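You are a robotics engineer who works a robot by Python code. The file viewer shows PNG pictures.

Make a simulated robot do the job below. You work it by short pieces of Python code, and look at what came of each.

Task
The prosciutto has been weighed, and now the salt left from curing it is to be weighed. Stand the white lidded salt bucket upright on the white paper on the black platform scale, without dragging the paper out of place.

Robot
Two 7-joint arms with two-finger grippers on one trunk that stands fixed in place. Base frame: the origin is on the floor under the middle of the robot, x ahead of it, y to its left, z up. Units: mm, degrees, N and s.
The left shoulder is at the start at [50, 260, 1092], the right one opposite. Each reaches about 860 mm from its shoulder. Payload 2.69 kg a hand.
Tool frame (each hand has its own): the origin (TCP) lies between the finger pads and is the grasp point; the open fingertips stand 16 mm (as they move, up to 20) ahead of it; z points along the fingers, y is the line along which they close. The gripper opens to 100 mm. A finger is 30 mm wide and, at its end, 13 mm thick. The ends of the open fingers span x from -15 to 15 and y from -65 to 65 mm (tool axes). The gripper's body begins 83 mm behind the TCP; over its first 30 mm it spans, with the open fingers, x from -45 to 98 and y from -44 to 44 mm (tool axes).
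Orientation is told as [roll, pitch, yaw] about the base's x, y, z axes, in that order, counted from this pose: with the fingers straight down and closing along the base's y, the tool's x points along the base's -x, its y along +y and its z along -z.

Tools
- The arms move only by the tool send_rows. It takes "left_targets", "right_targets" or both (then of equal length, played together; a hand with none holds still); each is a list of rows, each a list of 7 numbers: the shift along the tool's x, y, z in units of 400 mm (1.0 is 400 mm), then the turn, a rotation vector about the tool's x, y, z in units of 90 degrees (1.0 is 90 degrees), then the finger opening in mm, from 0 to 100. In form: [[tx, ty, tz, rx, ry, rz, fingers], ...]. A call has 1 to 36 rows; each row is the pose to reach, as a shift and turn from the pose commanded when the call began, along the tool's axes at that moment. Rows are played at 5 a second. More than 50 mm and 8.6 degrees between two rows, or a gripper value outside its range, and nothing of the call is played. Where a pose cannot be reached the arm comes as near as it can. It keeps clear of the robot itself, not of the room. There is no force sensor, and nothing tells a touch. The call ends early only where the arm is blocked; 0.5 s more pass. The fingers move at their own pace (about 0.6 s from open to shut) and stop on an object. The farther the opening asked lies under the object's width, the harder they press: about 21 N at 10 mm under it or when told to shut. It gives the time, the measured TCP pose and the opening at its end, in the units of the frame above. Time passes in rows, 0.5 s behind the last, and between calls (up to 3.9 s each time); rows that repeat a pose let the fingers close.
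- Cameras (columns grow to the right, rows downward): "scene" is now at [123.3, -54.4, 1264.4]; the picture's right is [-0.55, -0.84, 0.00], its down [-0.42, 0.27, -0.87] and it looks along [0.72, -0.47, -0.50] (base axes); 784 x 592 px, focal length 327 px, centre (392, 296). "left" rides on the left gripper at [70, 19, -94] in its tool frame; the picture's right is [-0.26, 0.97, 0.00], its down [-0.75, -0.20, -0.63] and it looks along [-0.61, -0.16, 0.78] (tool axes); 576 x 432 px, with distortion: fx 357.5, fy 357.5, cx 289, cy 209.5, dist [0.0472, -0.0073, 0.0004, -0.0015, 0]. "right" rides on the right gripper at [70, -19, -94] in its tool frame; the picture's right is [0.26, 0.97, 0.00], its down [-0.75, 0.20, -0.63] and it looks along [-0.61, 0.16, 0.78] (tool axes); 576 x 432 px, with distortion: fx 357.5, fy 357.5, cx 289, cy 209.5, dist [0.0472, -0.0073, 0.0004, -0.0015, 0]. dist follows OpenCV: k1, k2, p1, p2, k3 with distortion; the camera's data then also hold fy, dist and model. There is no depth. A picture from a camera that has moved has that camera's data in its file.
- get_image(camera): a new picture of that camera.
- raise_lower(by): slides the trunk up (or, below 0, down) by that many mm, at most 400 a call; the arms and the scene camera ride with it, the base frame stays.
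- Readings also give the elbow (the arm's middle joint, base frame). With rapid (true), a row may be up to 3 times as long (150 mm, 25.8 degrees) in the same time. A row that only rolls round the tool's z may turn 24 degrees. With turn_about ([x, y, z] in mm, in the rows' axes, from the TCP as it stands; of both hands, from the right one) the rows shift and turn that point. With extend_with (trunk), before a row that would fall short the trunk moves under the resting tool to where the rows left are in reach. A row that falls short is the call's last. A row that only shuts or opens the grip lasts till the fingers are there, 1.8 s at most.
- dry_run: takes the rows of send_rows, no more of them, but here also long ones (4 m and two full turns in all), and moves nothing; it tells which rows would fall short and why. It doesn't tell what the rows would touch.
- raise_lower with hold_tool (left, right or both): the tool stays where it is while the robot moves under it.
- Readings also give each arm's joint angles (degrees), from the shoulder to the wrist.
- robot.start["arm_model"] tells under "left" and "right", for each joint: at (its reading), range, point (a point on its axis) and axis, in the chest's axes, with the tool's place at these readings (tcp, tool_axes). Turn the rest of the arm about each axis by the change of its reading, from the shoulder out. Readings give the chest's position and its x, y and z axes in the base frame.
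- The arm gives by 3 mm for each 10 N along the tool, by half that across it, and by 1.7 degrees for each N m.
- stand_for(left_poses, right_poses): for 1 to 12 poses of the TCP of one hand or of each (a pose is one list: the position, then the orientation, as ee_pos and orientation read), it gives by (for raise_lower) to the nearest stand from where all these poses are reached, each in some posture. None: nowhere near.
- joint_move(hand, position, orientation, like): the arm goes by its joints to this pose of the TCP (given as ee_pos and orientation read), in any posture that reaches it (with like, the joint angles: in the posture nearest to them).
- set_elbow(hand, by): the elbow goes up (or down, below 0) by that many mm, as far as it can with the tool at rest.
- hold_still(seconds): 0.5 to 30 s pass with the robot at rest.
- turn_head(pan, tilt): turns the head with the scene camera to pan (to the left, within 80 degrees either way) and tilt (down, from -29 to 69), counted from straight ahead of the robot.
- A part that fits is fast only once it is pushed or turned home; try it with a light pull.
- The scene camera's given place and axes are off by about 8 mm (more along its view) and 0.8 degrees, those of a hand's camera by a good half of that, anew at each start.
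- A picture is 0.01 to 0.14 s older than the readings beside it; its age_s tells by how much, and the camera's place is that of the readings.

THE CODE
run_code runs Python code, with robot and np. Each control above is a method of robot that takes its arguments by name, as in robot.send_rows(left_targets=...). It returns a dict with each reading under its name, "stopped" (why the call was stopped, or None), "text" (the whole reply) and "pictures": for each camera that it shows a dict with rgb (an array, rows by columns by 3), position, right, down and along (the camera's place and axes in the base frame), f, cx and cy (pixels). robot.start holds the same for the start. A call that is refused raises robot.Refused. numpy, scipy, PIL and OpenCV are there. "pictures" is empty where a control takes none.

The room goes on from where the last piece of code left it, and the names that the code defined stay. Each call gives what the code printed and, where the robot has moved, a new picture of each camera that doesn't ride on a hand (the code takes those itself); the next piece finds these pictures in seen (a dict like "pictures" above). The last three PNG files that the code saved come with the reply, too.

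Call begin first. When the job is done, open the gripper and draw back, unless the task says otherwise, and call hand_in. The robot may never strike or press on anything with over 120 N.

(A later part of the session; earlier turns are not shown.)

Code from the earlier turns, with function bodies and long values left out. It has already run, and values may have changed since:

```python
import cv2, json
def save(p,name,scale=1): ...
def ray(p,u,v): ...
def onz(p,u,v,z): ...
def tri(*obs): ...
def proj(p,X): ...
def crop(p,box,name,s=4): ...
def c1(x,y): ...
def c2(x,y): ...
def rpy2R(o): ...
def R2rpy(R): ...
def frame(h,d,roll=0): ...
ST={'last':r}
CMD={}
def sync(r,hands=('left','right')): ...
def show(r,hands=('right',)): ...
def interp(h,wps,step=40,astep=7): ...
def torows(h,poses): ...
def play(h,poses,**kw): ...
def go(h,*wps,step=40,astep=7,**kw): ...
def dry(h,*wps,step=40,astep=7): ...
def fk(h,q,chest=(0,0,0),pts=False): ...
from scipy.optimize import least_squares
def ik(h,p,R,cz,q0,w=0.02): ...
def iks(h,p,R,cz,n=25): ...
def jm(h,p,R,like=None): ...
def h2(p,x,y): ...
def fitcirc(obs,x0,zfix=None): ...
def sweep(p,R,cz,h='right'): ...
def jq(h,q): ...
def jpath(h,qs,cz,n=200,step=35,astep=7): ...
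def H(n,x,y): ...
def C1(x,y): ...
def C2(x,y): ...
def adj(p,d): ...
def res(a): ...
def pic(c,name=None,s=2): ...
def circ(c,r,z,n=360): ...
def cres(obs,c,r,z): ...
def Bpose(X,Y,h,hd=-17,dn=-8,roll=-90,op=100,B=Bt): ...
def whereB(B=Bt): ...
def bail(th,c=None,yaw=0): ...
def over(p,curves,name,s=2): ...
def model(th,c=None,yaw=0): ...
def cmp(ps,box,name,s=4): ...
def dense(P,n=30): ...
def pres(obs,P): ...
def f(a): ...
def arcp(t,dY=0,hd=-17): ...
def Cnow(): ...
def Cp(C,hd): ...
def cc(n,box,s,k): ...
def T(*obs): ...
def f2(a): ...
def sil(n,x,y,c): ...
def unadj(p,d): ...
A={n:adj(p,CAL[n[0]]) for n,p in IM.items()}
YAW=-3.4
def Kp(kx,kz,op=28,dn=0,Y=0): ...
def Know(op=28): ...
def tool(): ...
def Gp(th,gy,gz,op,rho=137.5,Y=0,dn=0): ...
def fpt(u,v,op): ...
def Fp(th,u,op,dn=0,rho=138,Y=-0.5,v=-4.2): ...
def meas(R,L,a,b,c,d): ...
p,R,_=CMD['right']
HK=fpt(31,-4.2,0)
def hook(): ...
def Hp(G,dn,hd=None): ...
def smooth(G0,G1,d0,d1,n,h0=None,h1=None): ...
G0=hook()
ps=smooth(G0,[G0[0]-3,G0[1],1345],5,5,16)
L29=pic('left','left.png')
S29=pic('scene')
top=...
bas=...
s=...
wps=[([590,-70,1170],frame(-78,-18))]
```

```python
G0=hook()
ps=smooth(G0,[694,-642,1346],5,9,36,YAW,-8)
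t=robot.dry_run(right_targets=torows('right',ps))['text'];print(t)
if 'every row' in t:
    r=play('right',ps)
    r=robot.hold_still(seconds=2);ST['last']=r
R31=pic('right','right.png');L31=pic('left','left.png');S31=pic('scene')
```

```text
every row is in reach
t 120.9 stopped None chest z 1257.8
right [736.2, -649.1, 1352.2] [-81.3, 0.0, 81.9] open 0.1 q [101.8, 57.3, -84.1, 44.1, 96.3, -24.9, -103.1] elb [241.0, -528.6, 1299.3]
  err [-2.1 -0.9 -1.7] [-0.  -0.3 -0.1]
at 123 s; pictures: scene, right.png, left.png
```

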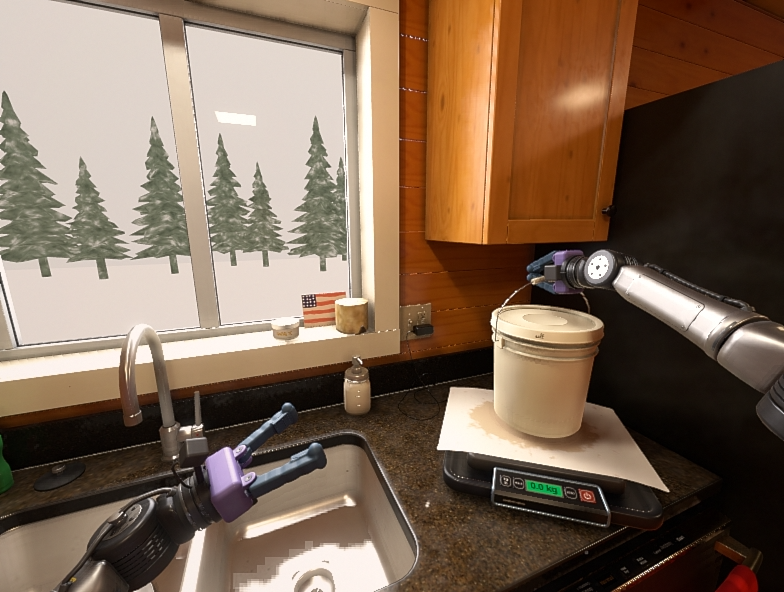

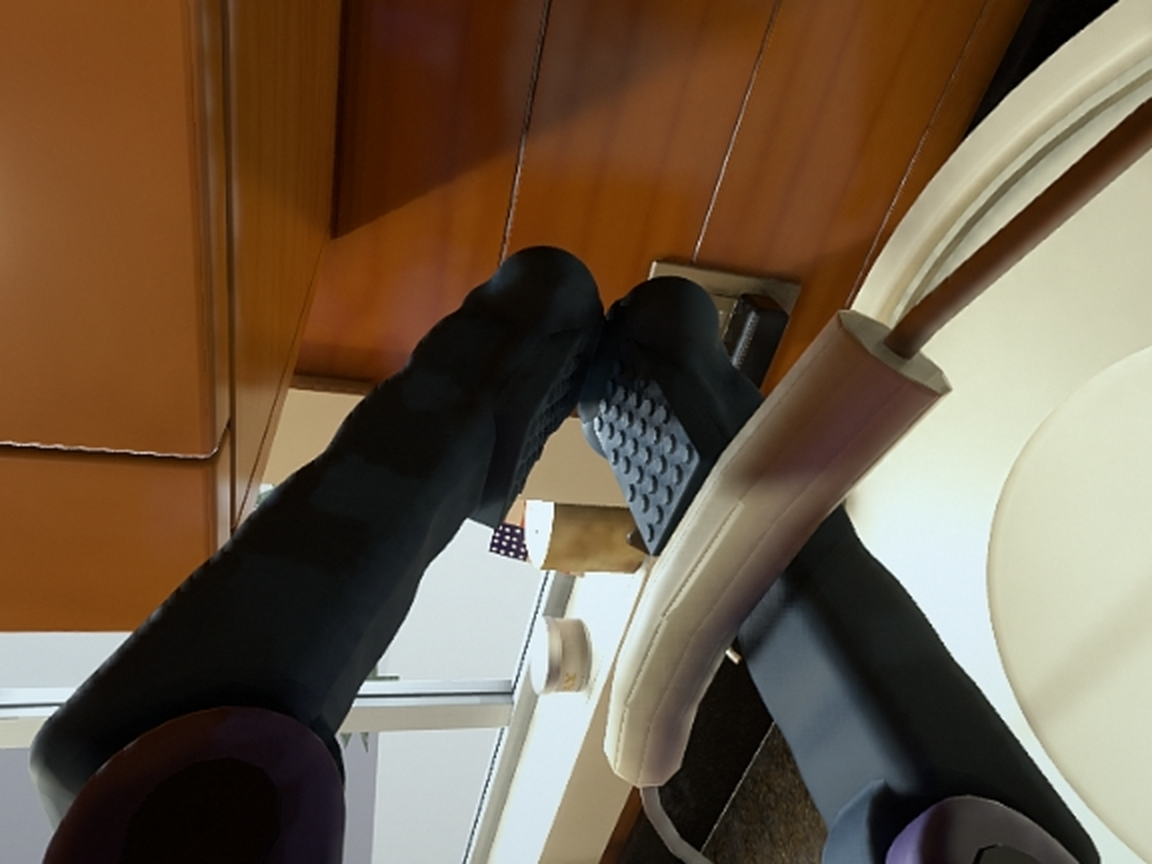

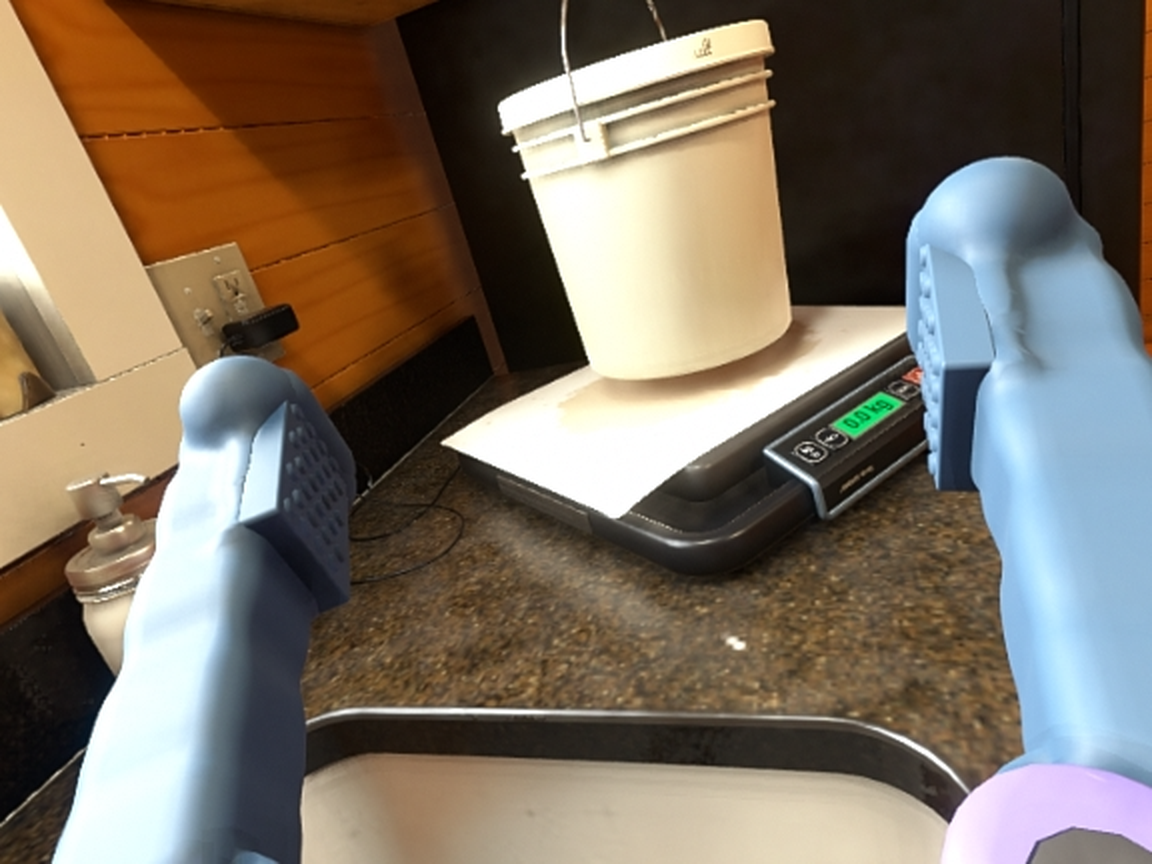

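```python
A['L31']=L31;A['S31']=S31
bas=[H('L31',*a) for a in [(600,375),(640,380),(700,371),(760,349),(785,332)]]+[('S31',*a) for a in [(505,425),(525,434.5),(550,438),(572,434)]]
top=[('S31',*a) for a in [(491,315),(520,305.5),(560,307),(595,316),(604,324)]]+[H('L31',*a) for a in [(499,103),(765,20)]]
s=least_squares(lambda a:pres(top[:5],circ(a[:2],114.2,a[2]+251,1500))+pres(bas,circ(a[:2],98,a[2],1500)),[699,-643,1005],diff_step=1e-4);print(s.x.round(1),s.fun.round(1))
def edges(p):
    g=p['rgb'].astype(float).mean(2);out=[]
    for row in (140,150):
        l=g[row];j=np.arange(370,410);d=-(l[j+1]-l[j]);d=np.clip(d,0,None)**2;out.append(round(float((d*j).sum()/d.sum()),2))
    return out
for i in range(6):
    rr=robot.hold_still(seconds=0.6);ST['last']=rr;print(rr['clock'],edges(pic('left')))
```

```text
[ 694.  -636.3 1008.3] [ 2.2 -1.7 -0.4  0.1  2.1 -0.2 -0.2 -0.3 -1.1 -1.6  0.9  0.9 -0.2 -0.5]
123.5 [393.01, 394.04]
124.1 [393.03, 394.05]
124.7 [393.03, 394.04]
125.3 [393.03, 394.05]
125.9 [393.01, 394.04]
126.5 [393.02, 394.03]
at 127 s; pictures: scene
```

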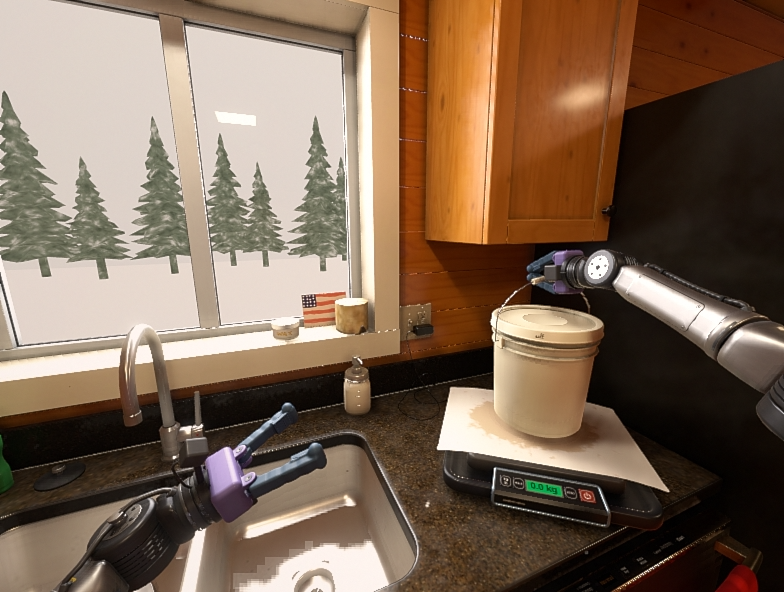

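```python
G0=hook();print(G0);HD=-8
def Op(G,op,dn,u=33): R=frame(HD,dn,90);return (np.array(G)-R@fpt(u,-4.2,op),R,op)
G1=np.array([697,-645,1323.])
ps=[]
for i in range(1,21):
    k=i/20
    ps.append(Op(G0+(G1-G0)*(k*k*(3-2*k)),100*k,9-4*k,31+2*k))
t=robot.dry_run(right_targets=torows('right',ps))['text'];print(t)
if 'every row' in t:
    r=play('right',ps);r=robot.hold_still(seconds=1.5);ST['last']=r
R32=pic('right','right.png');L32=pic('left','left.png');S32=pic('scene')
```

```text
[ 694. -642. 1346.]
every row is in reach
t 130.9 stopped None chest z 1257.8
right [737.2, -649.2, 1351.8] [-85.3, 0.1, 81.8] open 100.1 q [99.5, 58.6, -82.4, 46.2, 96.9, -20.0, -103.9] elb [235.2, -534.4, 1290.8]
  err [-0.5  1.5 -2. ] [-0.1 -0.3 -0.2]
at 132 s; pictures: scene, right.png, left.png
```

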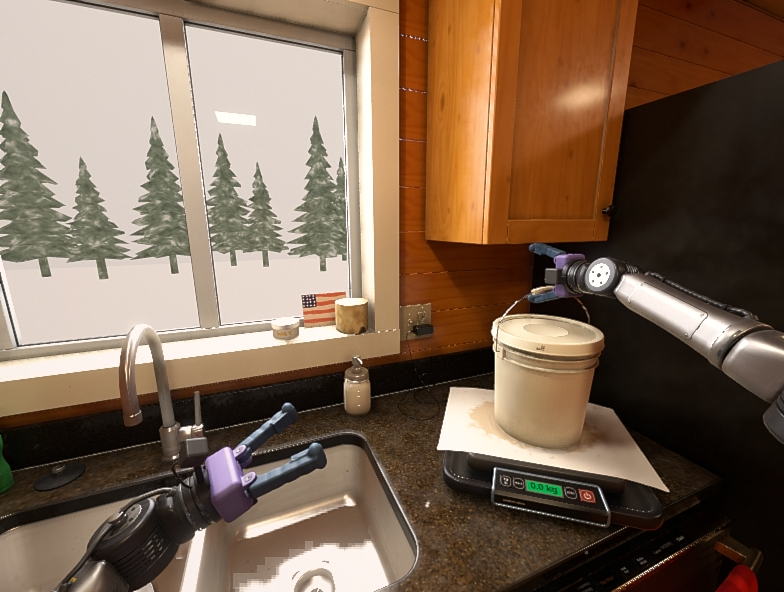

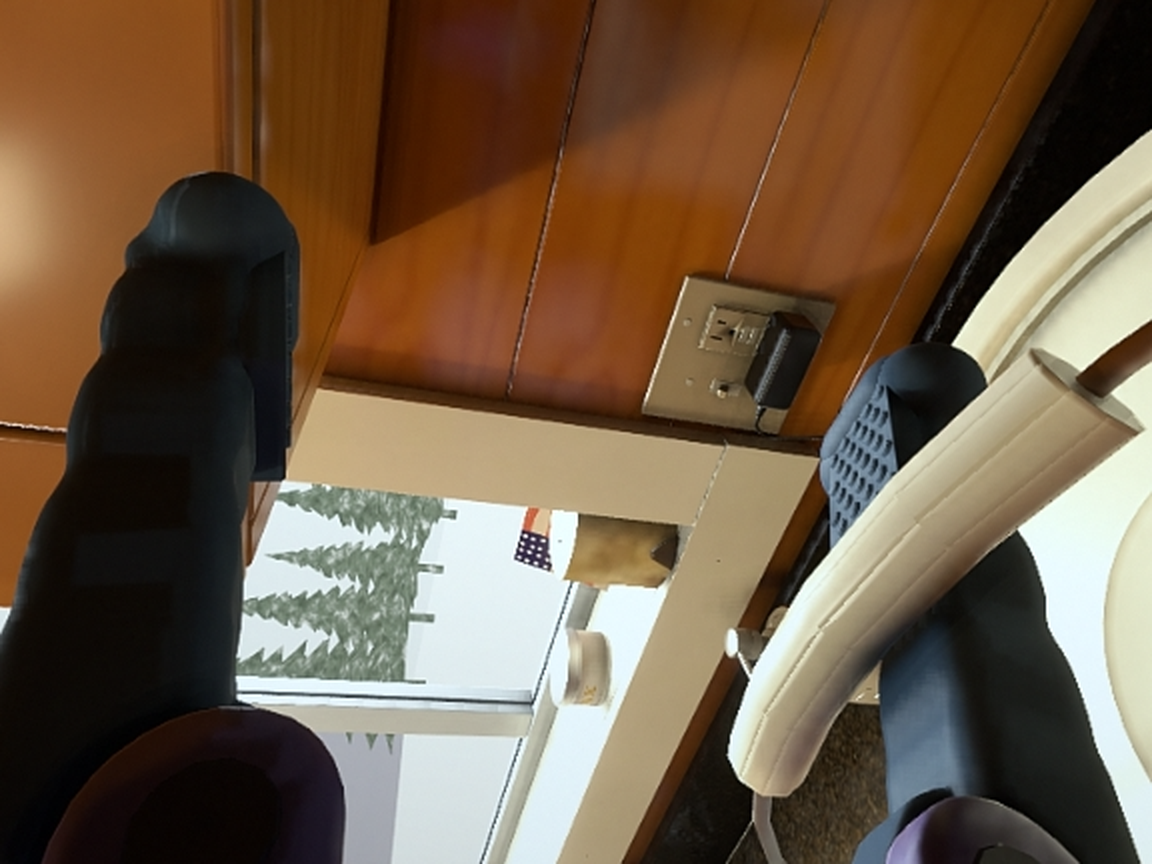

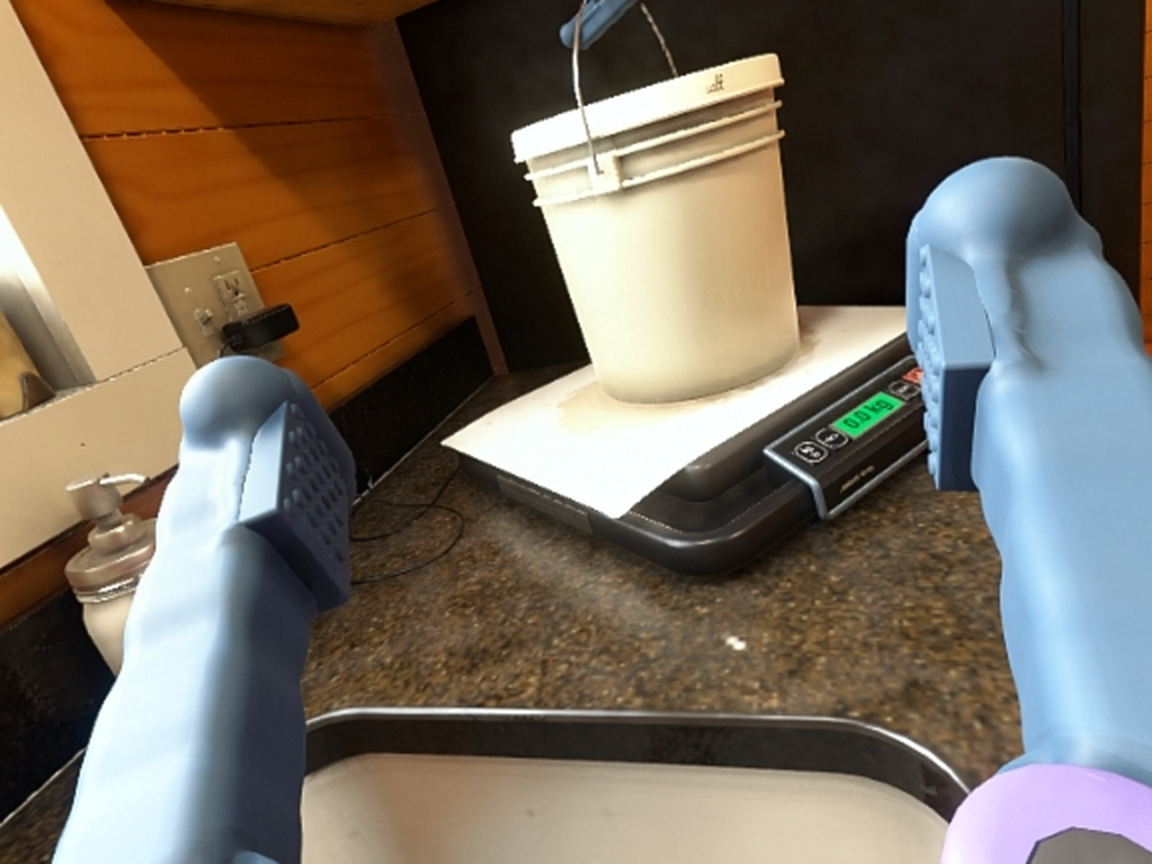

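```python
def lidy(p):
    g=p['rgb'].astype(float).mean(2);out=[]
    for col in (275,300,350,375):
        l=g[15:75,col];d=np.clip(np.diff(l),0,None)**2;j=d.argmax();w=d[max(j-2,0):j+3];out.append(round(float(15+(w*np.arange(max(j-2,0),max(j-2,0)+len(w))).sum()/w.sum()),1))
    return out
print(lidy(L32));LS=[L32];RS=[R32]
for z in (1319,1315,1312):
    r=go('right',Op([697,-645,z],100,5),step=1.0)
    LS.append(pic('left'));RS.append(pic('right'));print(z,lidy(LS[-1]))
cmp(LS,(245,0,465,240),'o1.png',2);cmp(RS,(340,140,576,420),'o2.png',2)
```

```text
[57.9, 49.5, 34.3, 27.7]
t 133.7 stopped None chest z 1257.9
right [736.1, -650.8, 1349.4] [-85.3, 0.1, 81.8] open 100.1 q [99.0, 58.7, -82.2, 46.3, 97.1, -19.8, -104.2] elb [233.1, -532.5, 1288.5]
  err [-1.6 -0.1 -0.4] [-0.1 -0.3 -0.2]
1319 [60.1, 52.0, 37.0, 29.9]
t 134.8 stopped None chest z 1257.9
right [735.1, -650.8, 1344.4] [-84.9, 0.1, 81.8] open 99.6 q [98.8, 59.0, -82.6, 46.8, 96.6, -19.6, -103.3] elb [234.8, -531.3, 1288.9]
  err [-2.6 -0.1 -1.4] [-0.1  0.1 -0.2]
1315 [61.0, 52.9, 37.8, 30.5]
t 135.7 stopped None chest z 1257.5
right [735.4, -649.6, 1342.6] [-84.9, 0.1, 81.8] open 99.6 q [98.3, 59.1, -82.3, 46.9, 96.8, -19.4, -103.7] elb [236.6, -533.8, 1287.2]
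  err [-2.3  1.1 -0.2] [-0.1  0.1 -0.2]
1312 [61.0, 52.9, 37.8, 30.5]
at 136 s; pictures: scene, o1.png, o2.png
```

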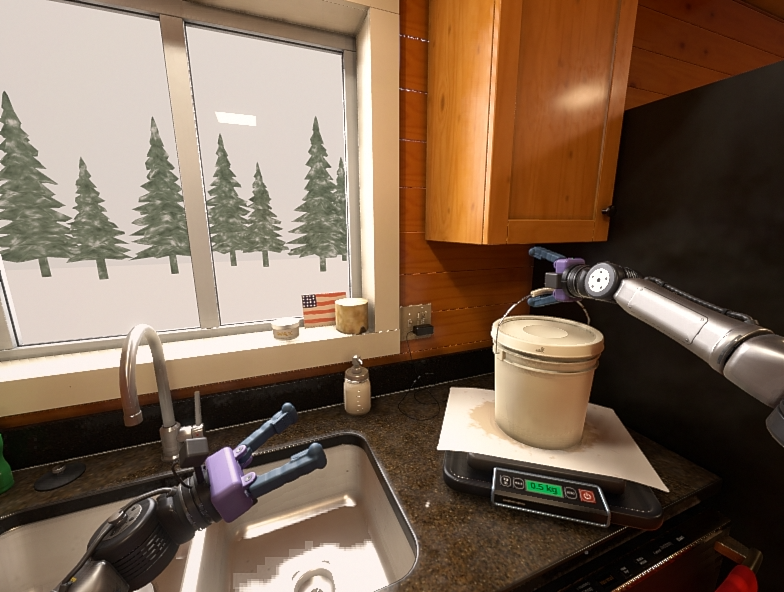

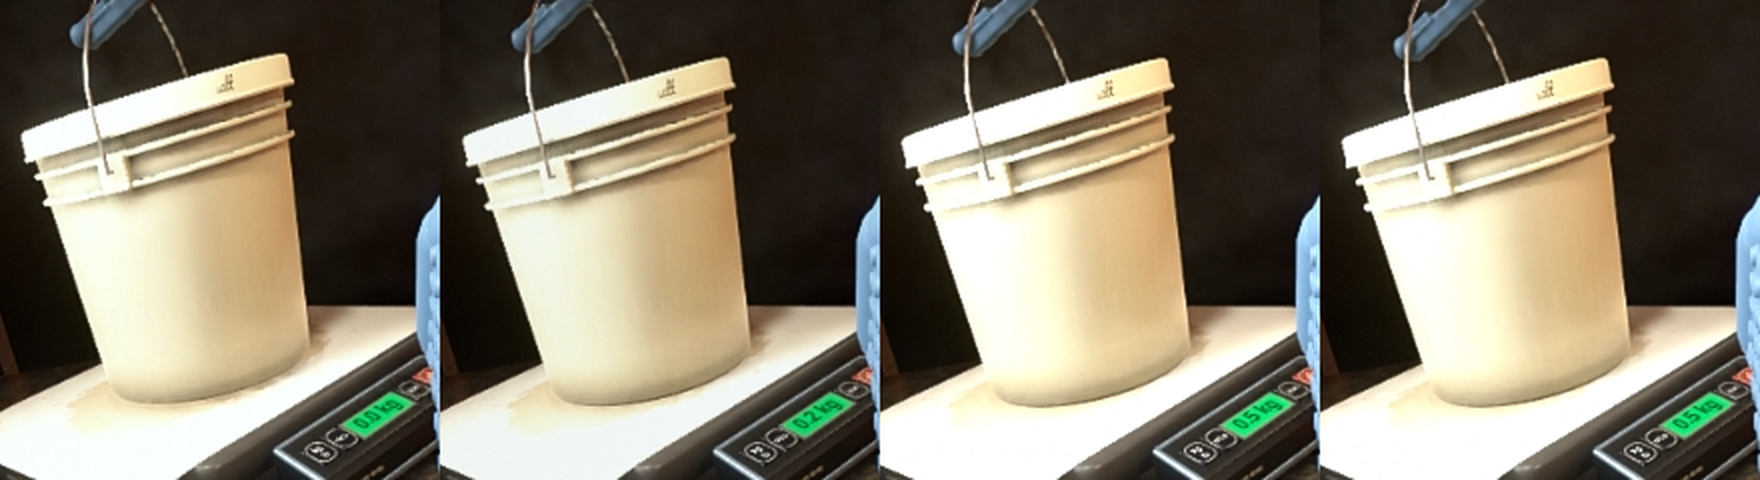

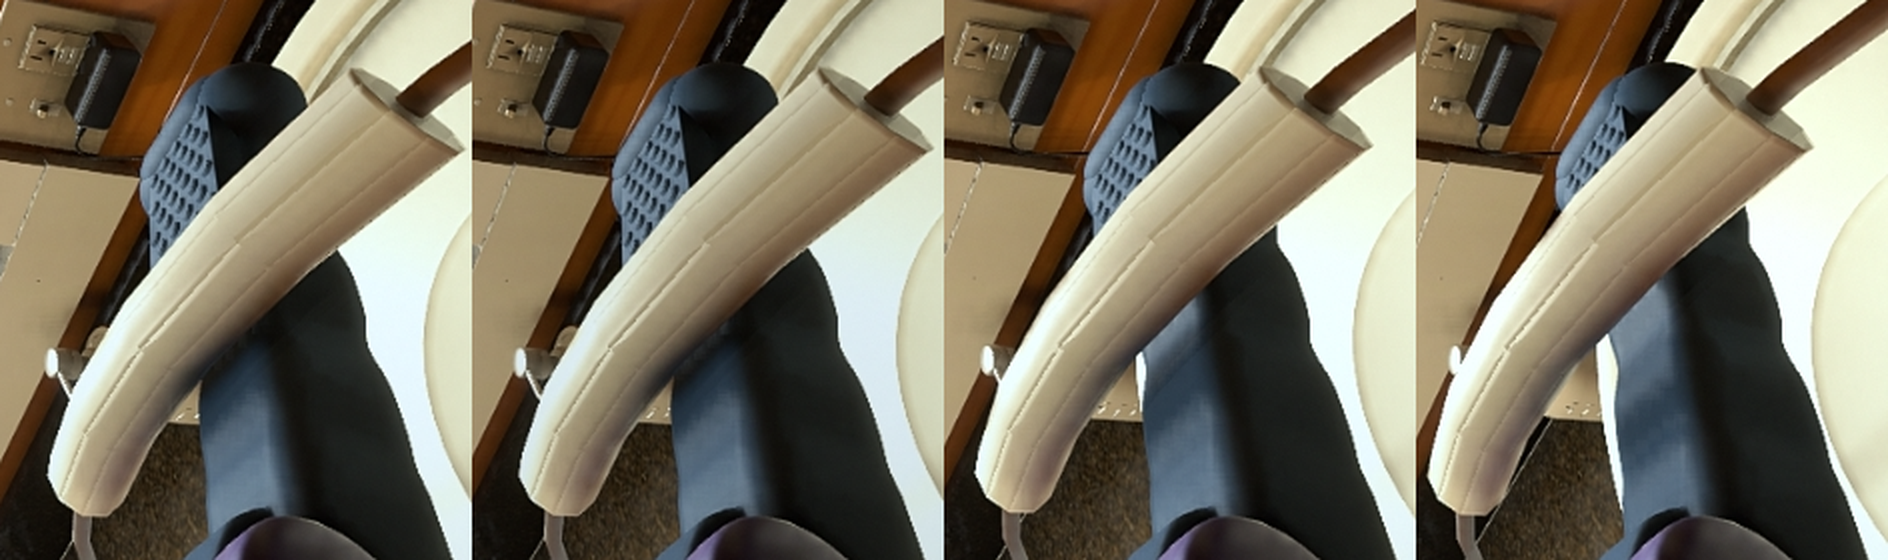

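```python
fw=np.array([np.cos(np.radians(HD)),np.sin(np.radians(HD)),0])
G=np.array([697,-645,1306.])
r=go('right',Op(G,100,5),step=2)
r=go('right',Op(G-90*fw,100,5),step=12)
R33=pic('right','right.png');L33=pic('left','left.png');S33=pic('scene')
```

```text
t 136.7 stopped None chest z 1257.5
right [734.8, -651.9, 1334.6] [-84.9, 0.0, 81.8] open 99.6 q [97.4, 59.5, -82.0, 47.3, 97.1, -18.7, -103.8] elb [231.8, -535.9, 1281.4]
  err [-2.9 -1.2 -2.2] [ 0.   0.1 -0.2]
t 138.7 stopped None chest z 1260.3
right [644.0, -635.3, 1337.4] [-84.9, 0.1, 81.8] open 99.6 q [101.8, 78.5, -87.8, 77.2, 69.3, -20.3, -70.7] elb [135.0, -578.9, 1277.5]
  err [-4.5  2.9  0.6] [-0.1  0.1 -0.2]
at 139 s; pictures: scene, right.png, left.png
```

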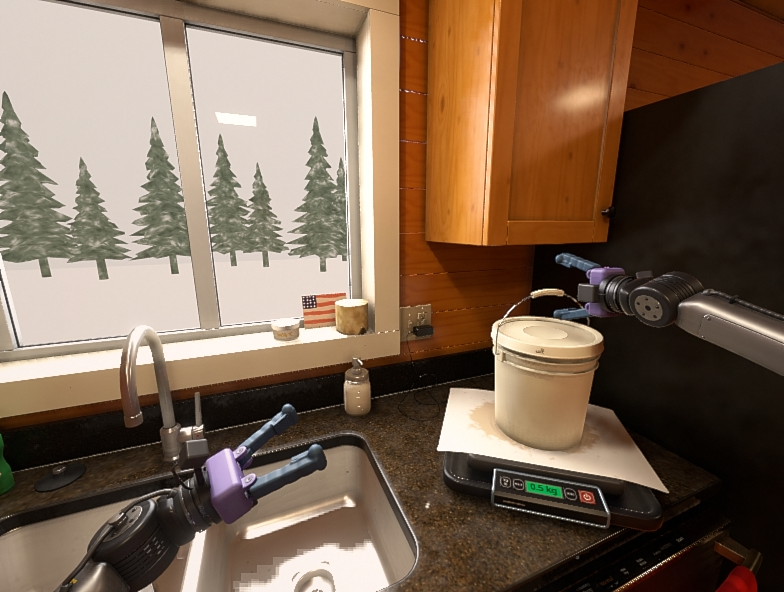

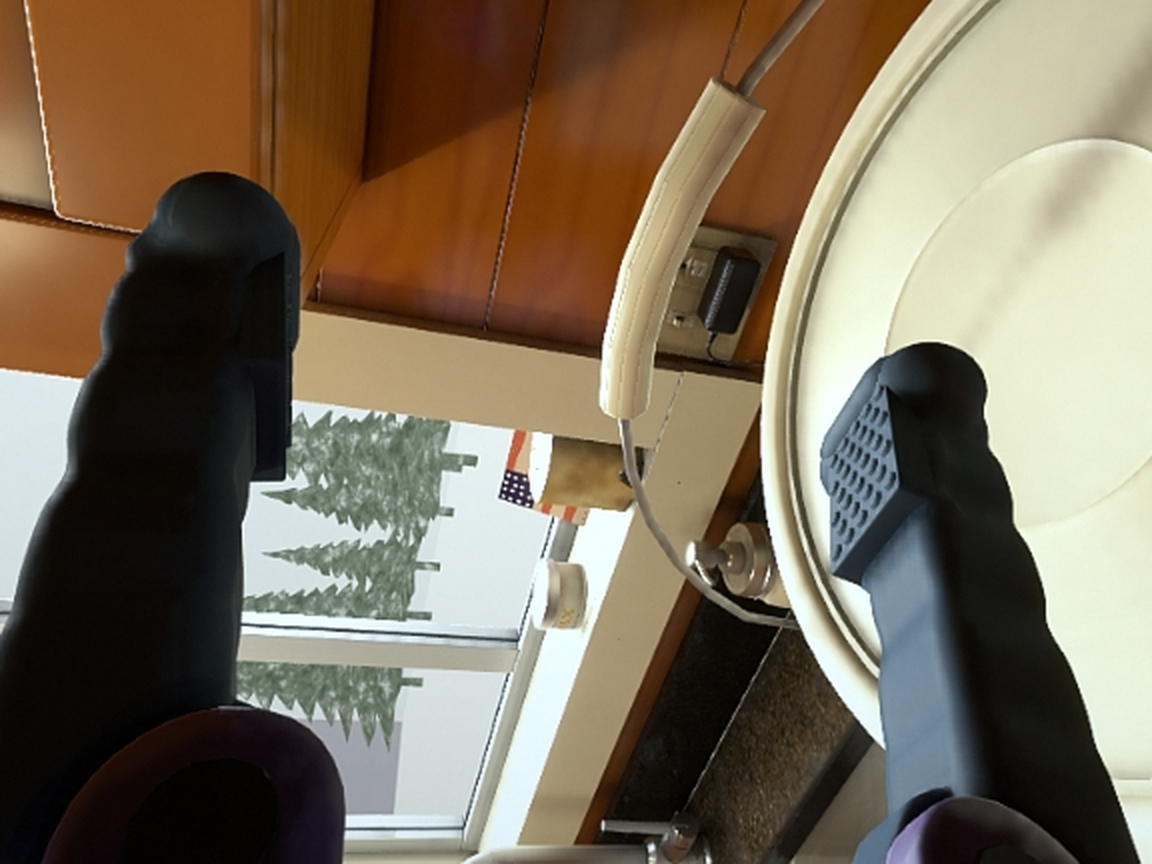

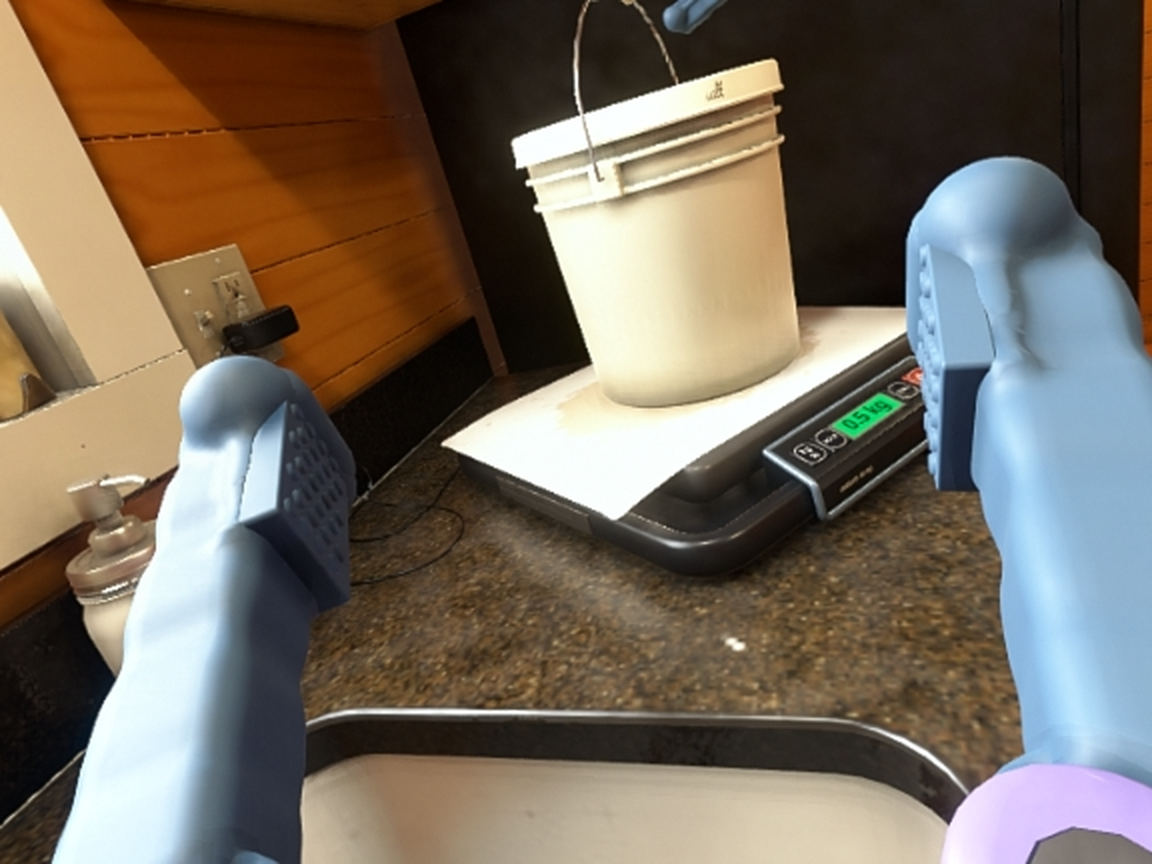

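```python
Rk=frame(HD,0,90);P=np.array([699,-645,1316.])
r=go('right',(P-60*fw,Rk,4),(None,None,4),step=8)
L34=pic('left');R34=pic('right')
r=go('right',(P-30*fw,Rk,4),step=10)
r=go('right',(P+4*fw,Rk,4),step=3)
r=robot.hold_still(seconds=2);ST['last']=r
R35=pic('right','right.png');L35=pic('left','left.png');S35=pic('scene')
```

```text
t 139.6 stopped None chest z 1260.3
right [636.7, -635.5, 1316.3] [-90.1, -0.1, 81.7] open 3.0 q [93.5, 81.6, -84.5, 81.1, 47.5, -11.7, -48.8] elb [113.7, -583.6, 1267.0]
  err [-2.9  1.1  0.3] [ 0.1 -0.1 -0.3]
t 140.7 stopped None chest z 1260.3
right [667.7, -638.5, 1315.5] [-90.0, 0.0, 81.8] open 3.0 q [95.7, 76.0, -87.5, 73.4, 54.0, -9.8, -55.2] elb [149.0, -577.9, 1268.9]
  err [-1.6  2.3 -0.5] [ 0.   0.  -0.2]
t 143.5 stopped None chest z 1260.3
right [700.8, -645.9, 1314.8] [-90.0, -0.1, 81.7] open 3.0 q [103.7, 69.0, -100.2, 63.2, 67.6, -5.0, -64.3] elb [182.3, -559.6, 1287.5]
  err [-2.2 -0.3 -1.2] [ 0.1 -0.  -0.3]
at 145 s; pictures: scene, right.png, left.png
```

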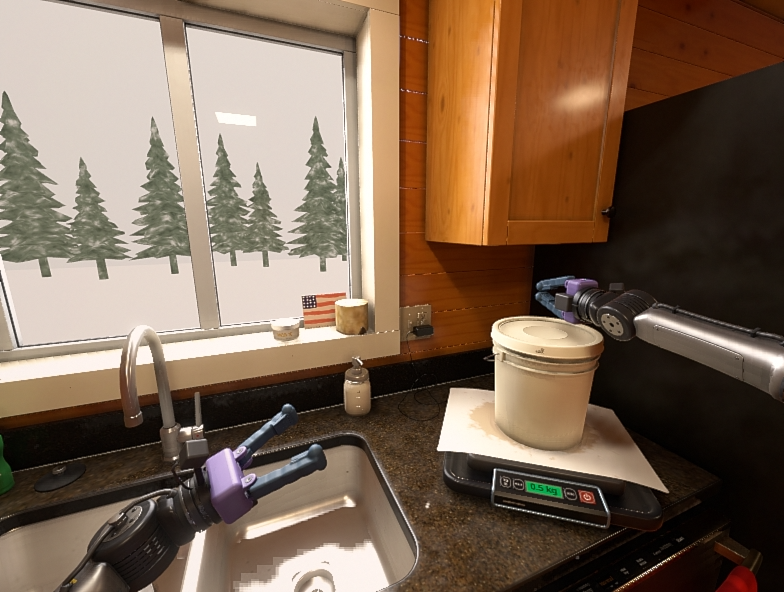

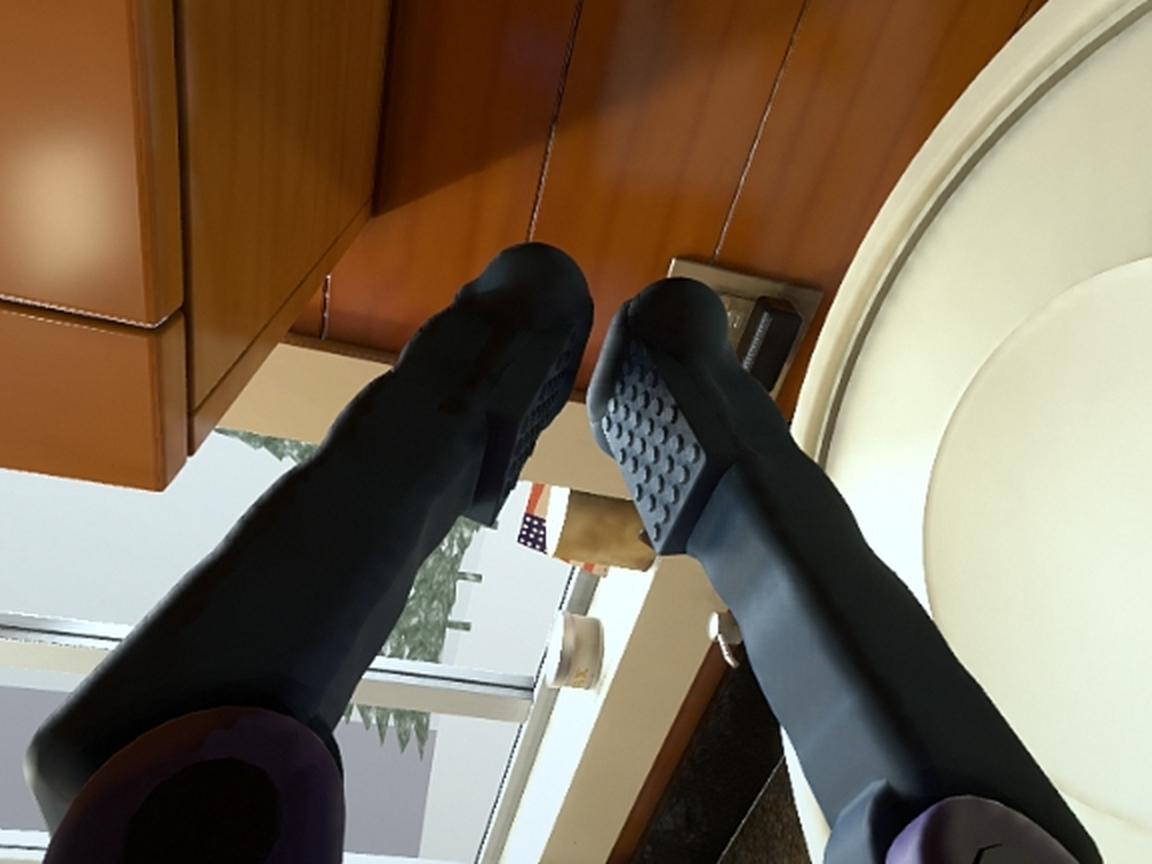

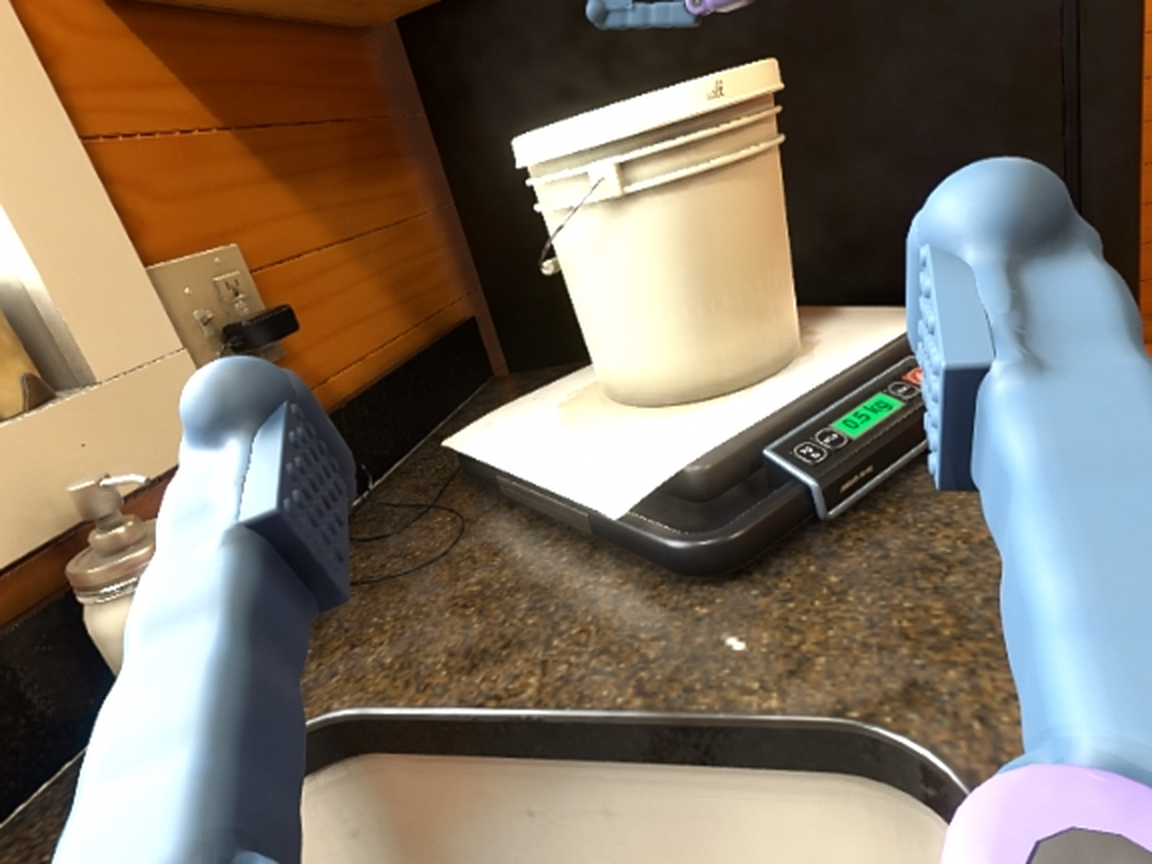

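```python
wps=[([600,-600,1350],frame(-8,0,90),50),([540,-540,1380],frame(-8,-5,90),100)]
t=dry('right',*wps,step=20);print(t)
if 'every row' in t: r=go('right',*wps,step=20)
wps=[([540,40,1280],frame(-65,-18))]
t=dry('left',*wps,step=20);print(t)
if 'every row' in t: r=go('left',*wps,step=20)
r=robot.hold_still(seconds=3);ST['last']=r;show(r,('left','right'))
S36=pic('scene')
cmp([A['S2'],S36],(330,290,690,540),'o1.png',2)
def corners(p,guess):
    g=cv2.cvtColor(p['rgb'],cv2.COLOR_RGB2GRAY)
    return cv2.cornerSubPix(g,np.array(guess,np.float32).reshape(-1,1,2),(4,4),(-1,-1),(3,40,0.01))[:,0]
gs=[(437,449),(669,491),(451,388),(613,408)]
for p in (A['S2'],S36): print([onz(p,u,v,966).round(1)[:2].tolist() for u,v in corners(p,gs)])
A['S36']=S36;A['L35']=L35
bas=[H('L35',*a) for a in [(612,401),(650,407),(710,398),(770,376),(795,357)]]
top=[('S36',*a) for a in [(492,327),(520,316.5),(560,318),(595,328),(603,336)]]
s=least_squares(lambda a:pres(top,circ(a[:2],114.2,a[2]+251,1500))+pres(bas,circ(a[:2],98,a[2],1500)),[699,-643,975],diff_step=1e-4);print(s.x.round(1))
```

```text
every row is in reach
t 148.1 stopped None chest z 1260.3
right [535.9, -540.1, 1381.9] [-94.9, 0.3, 81.9] open 99.8 q [98.0, 94.9, -78.5, 112.9, 30.7, -29.7, -29.3] elb [40.7, -591.5, 1263.2]
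  err [-4.1 -0.1  1.9] [-0.3  0.1 -0.1]
every row is in reach
t 150.2 stopped None chest z 1260.3
left [540.5, 39.0, 1277.7] [-178.9, 72.1, -63.8] open 100.0 q [54.0, 39.4, -52.0, 108.6, -34.3, 8.7, -76.0] elb [271.6, 454.7, 1117.7]
  err [ 0.5 -1.  -2.3] [ 0.2 -0.3  0.2]
t 153.2 stopped None chest z 1260.3
left [540.7, 38.6, 1277.4] [-178.9, 72.1, -63.9] open 100.0 q [53.8, 39.2, -51.8, 108.5, -34.3, 8.9, -76.1] elb [271.1, 455.4, 1111.1]
right [536.3, -540.2, 1381.8] [-94.8, 0.2, 82.0] open 99.8 q [98.0, 94.9, -78.5, 112.8, 30.8, -29.6, -29.4] elb [40.7, -591.5, 1263.2]
[[718.0, -373.6], [442.5, -726.5], [958.1, -558.8], [678.9, -907.9]]
[[717.4, -374.6], [442.5, -726.7], [958.5, -559.3], [679.4, -908.9]]
[ 693.5 -641.4  979.7]
at 153 s; pictures: scene, o1.png
```

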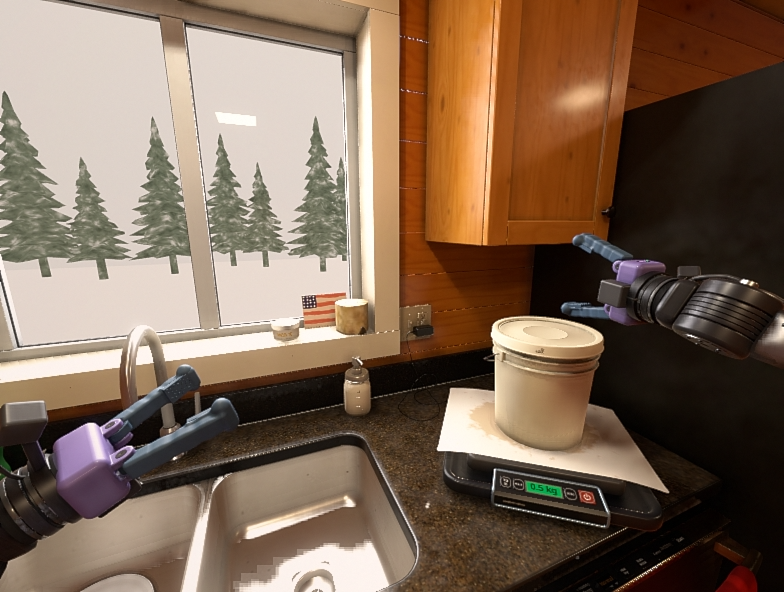

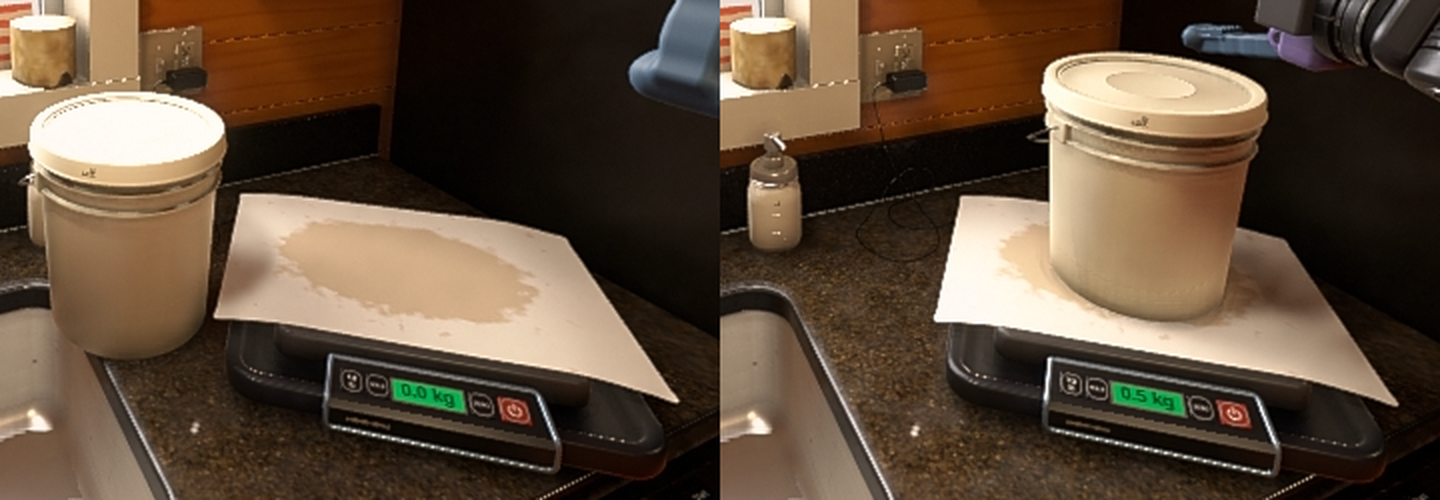

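Request:
hand_in()

```text
Handed in.
```

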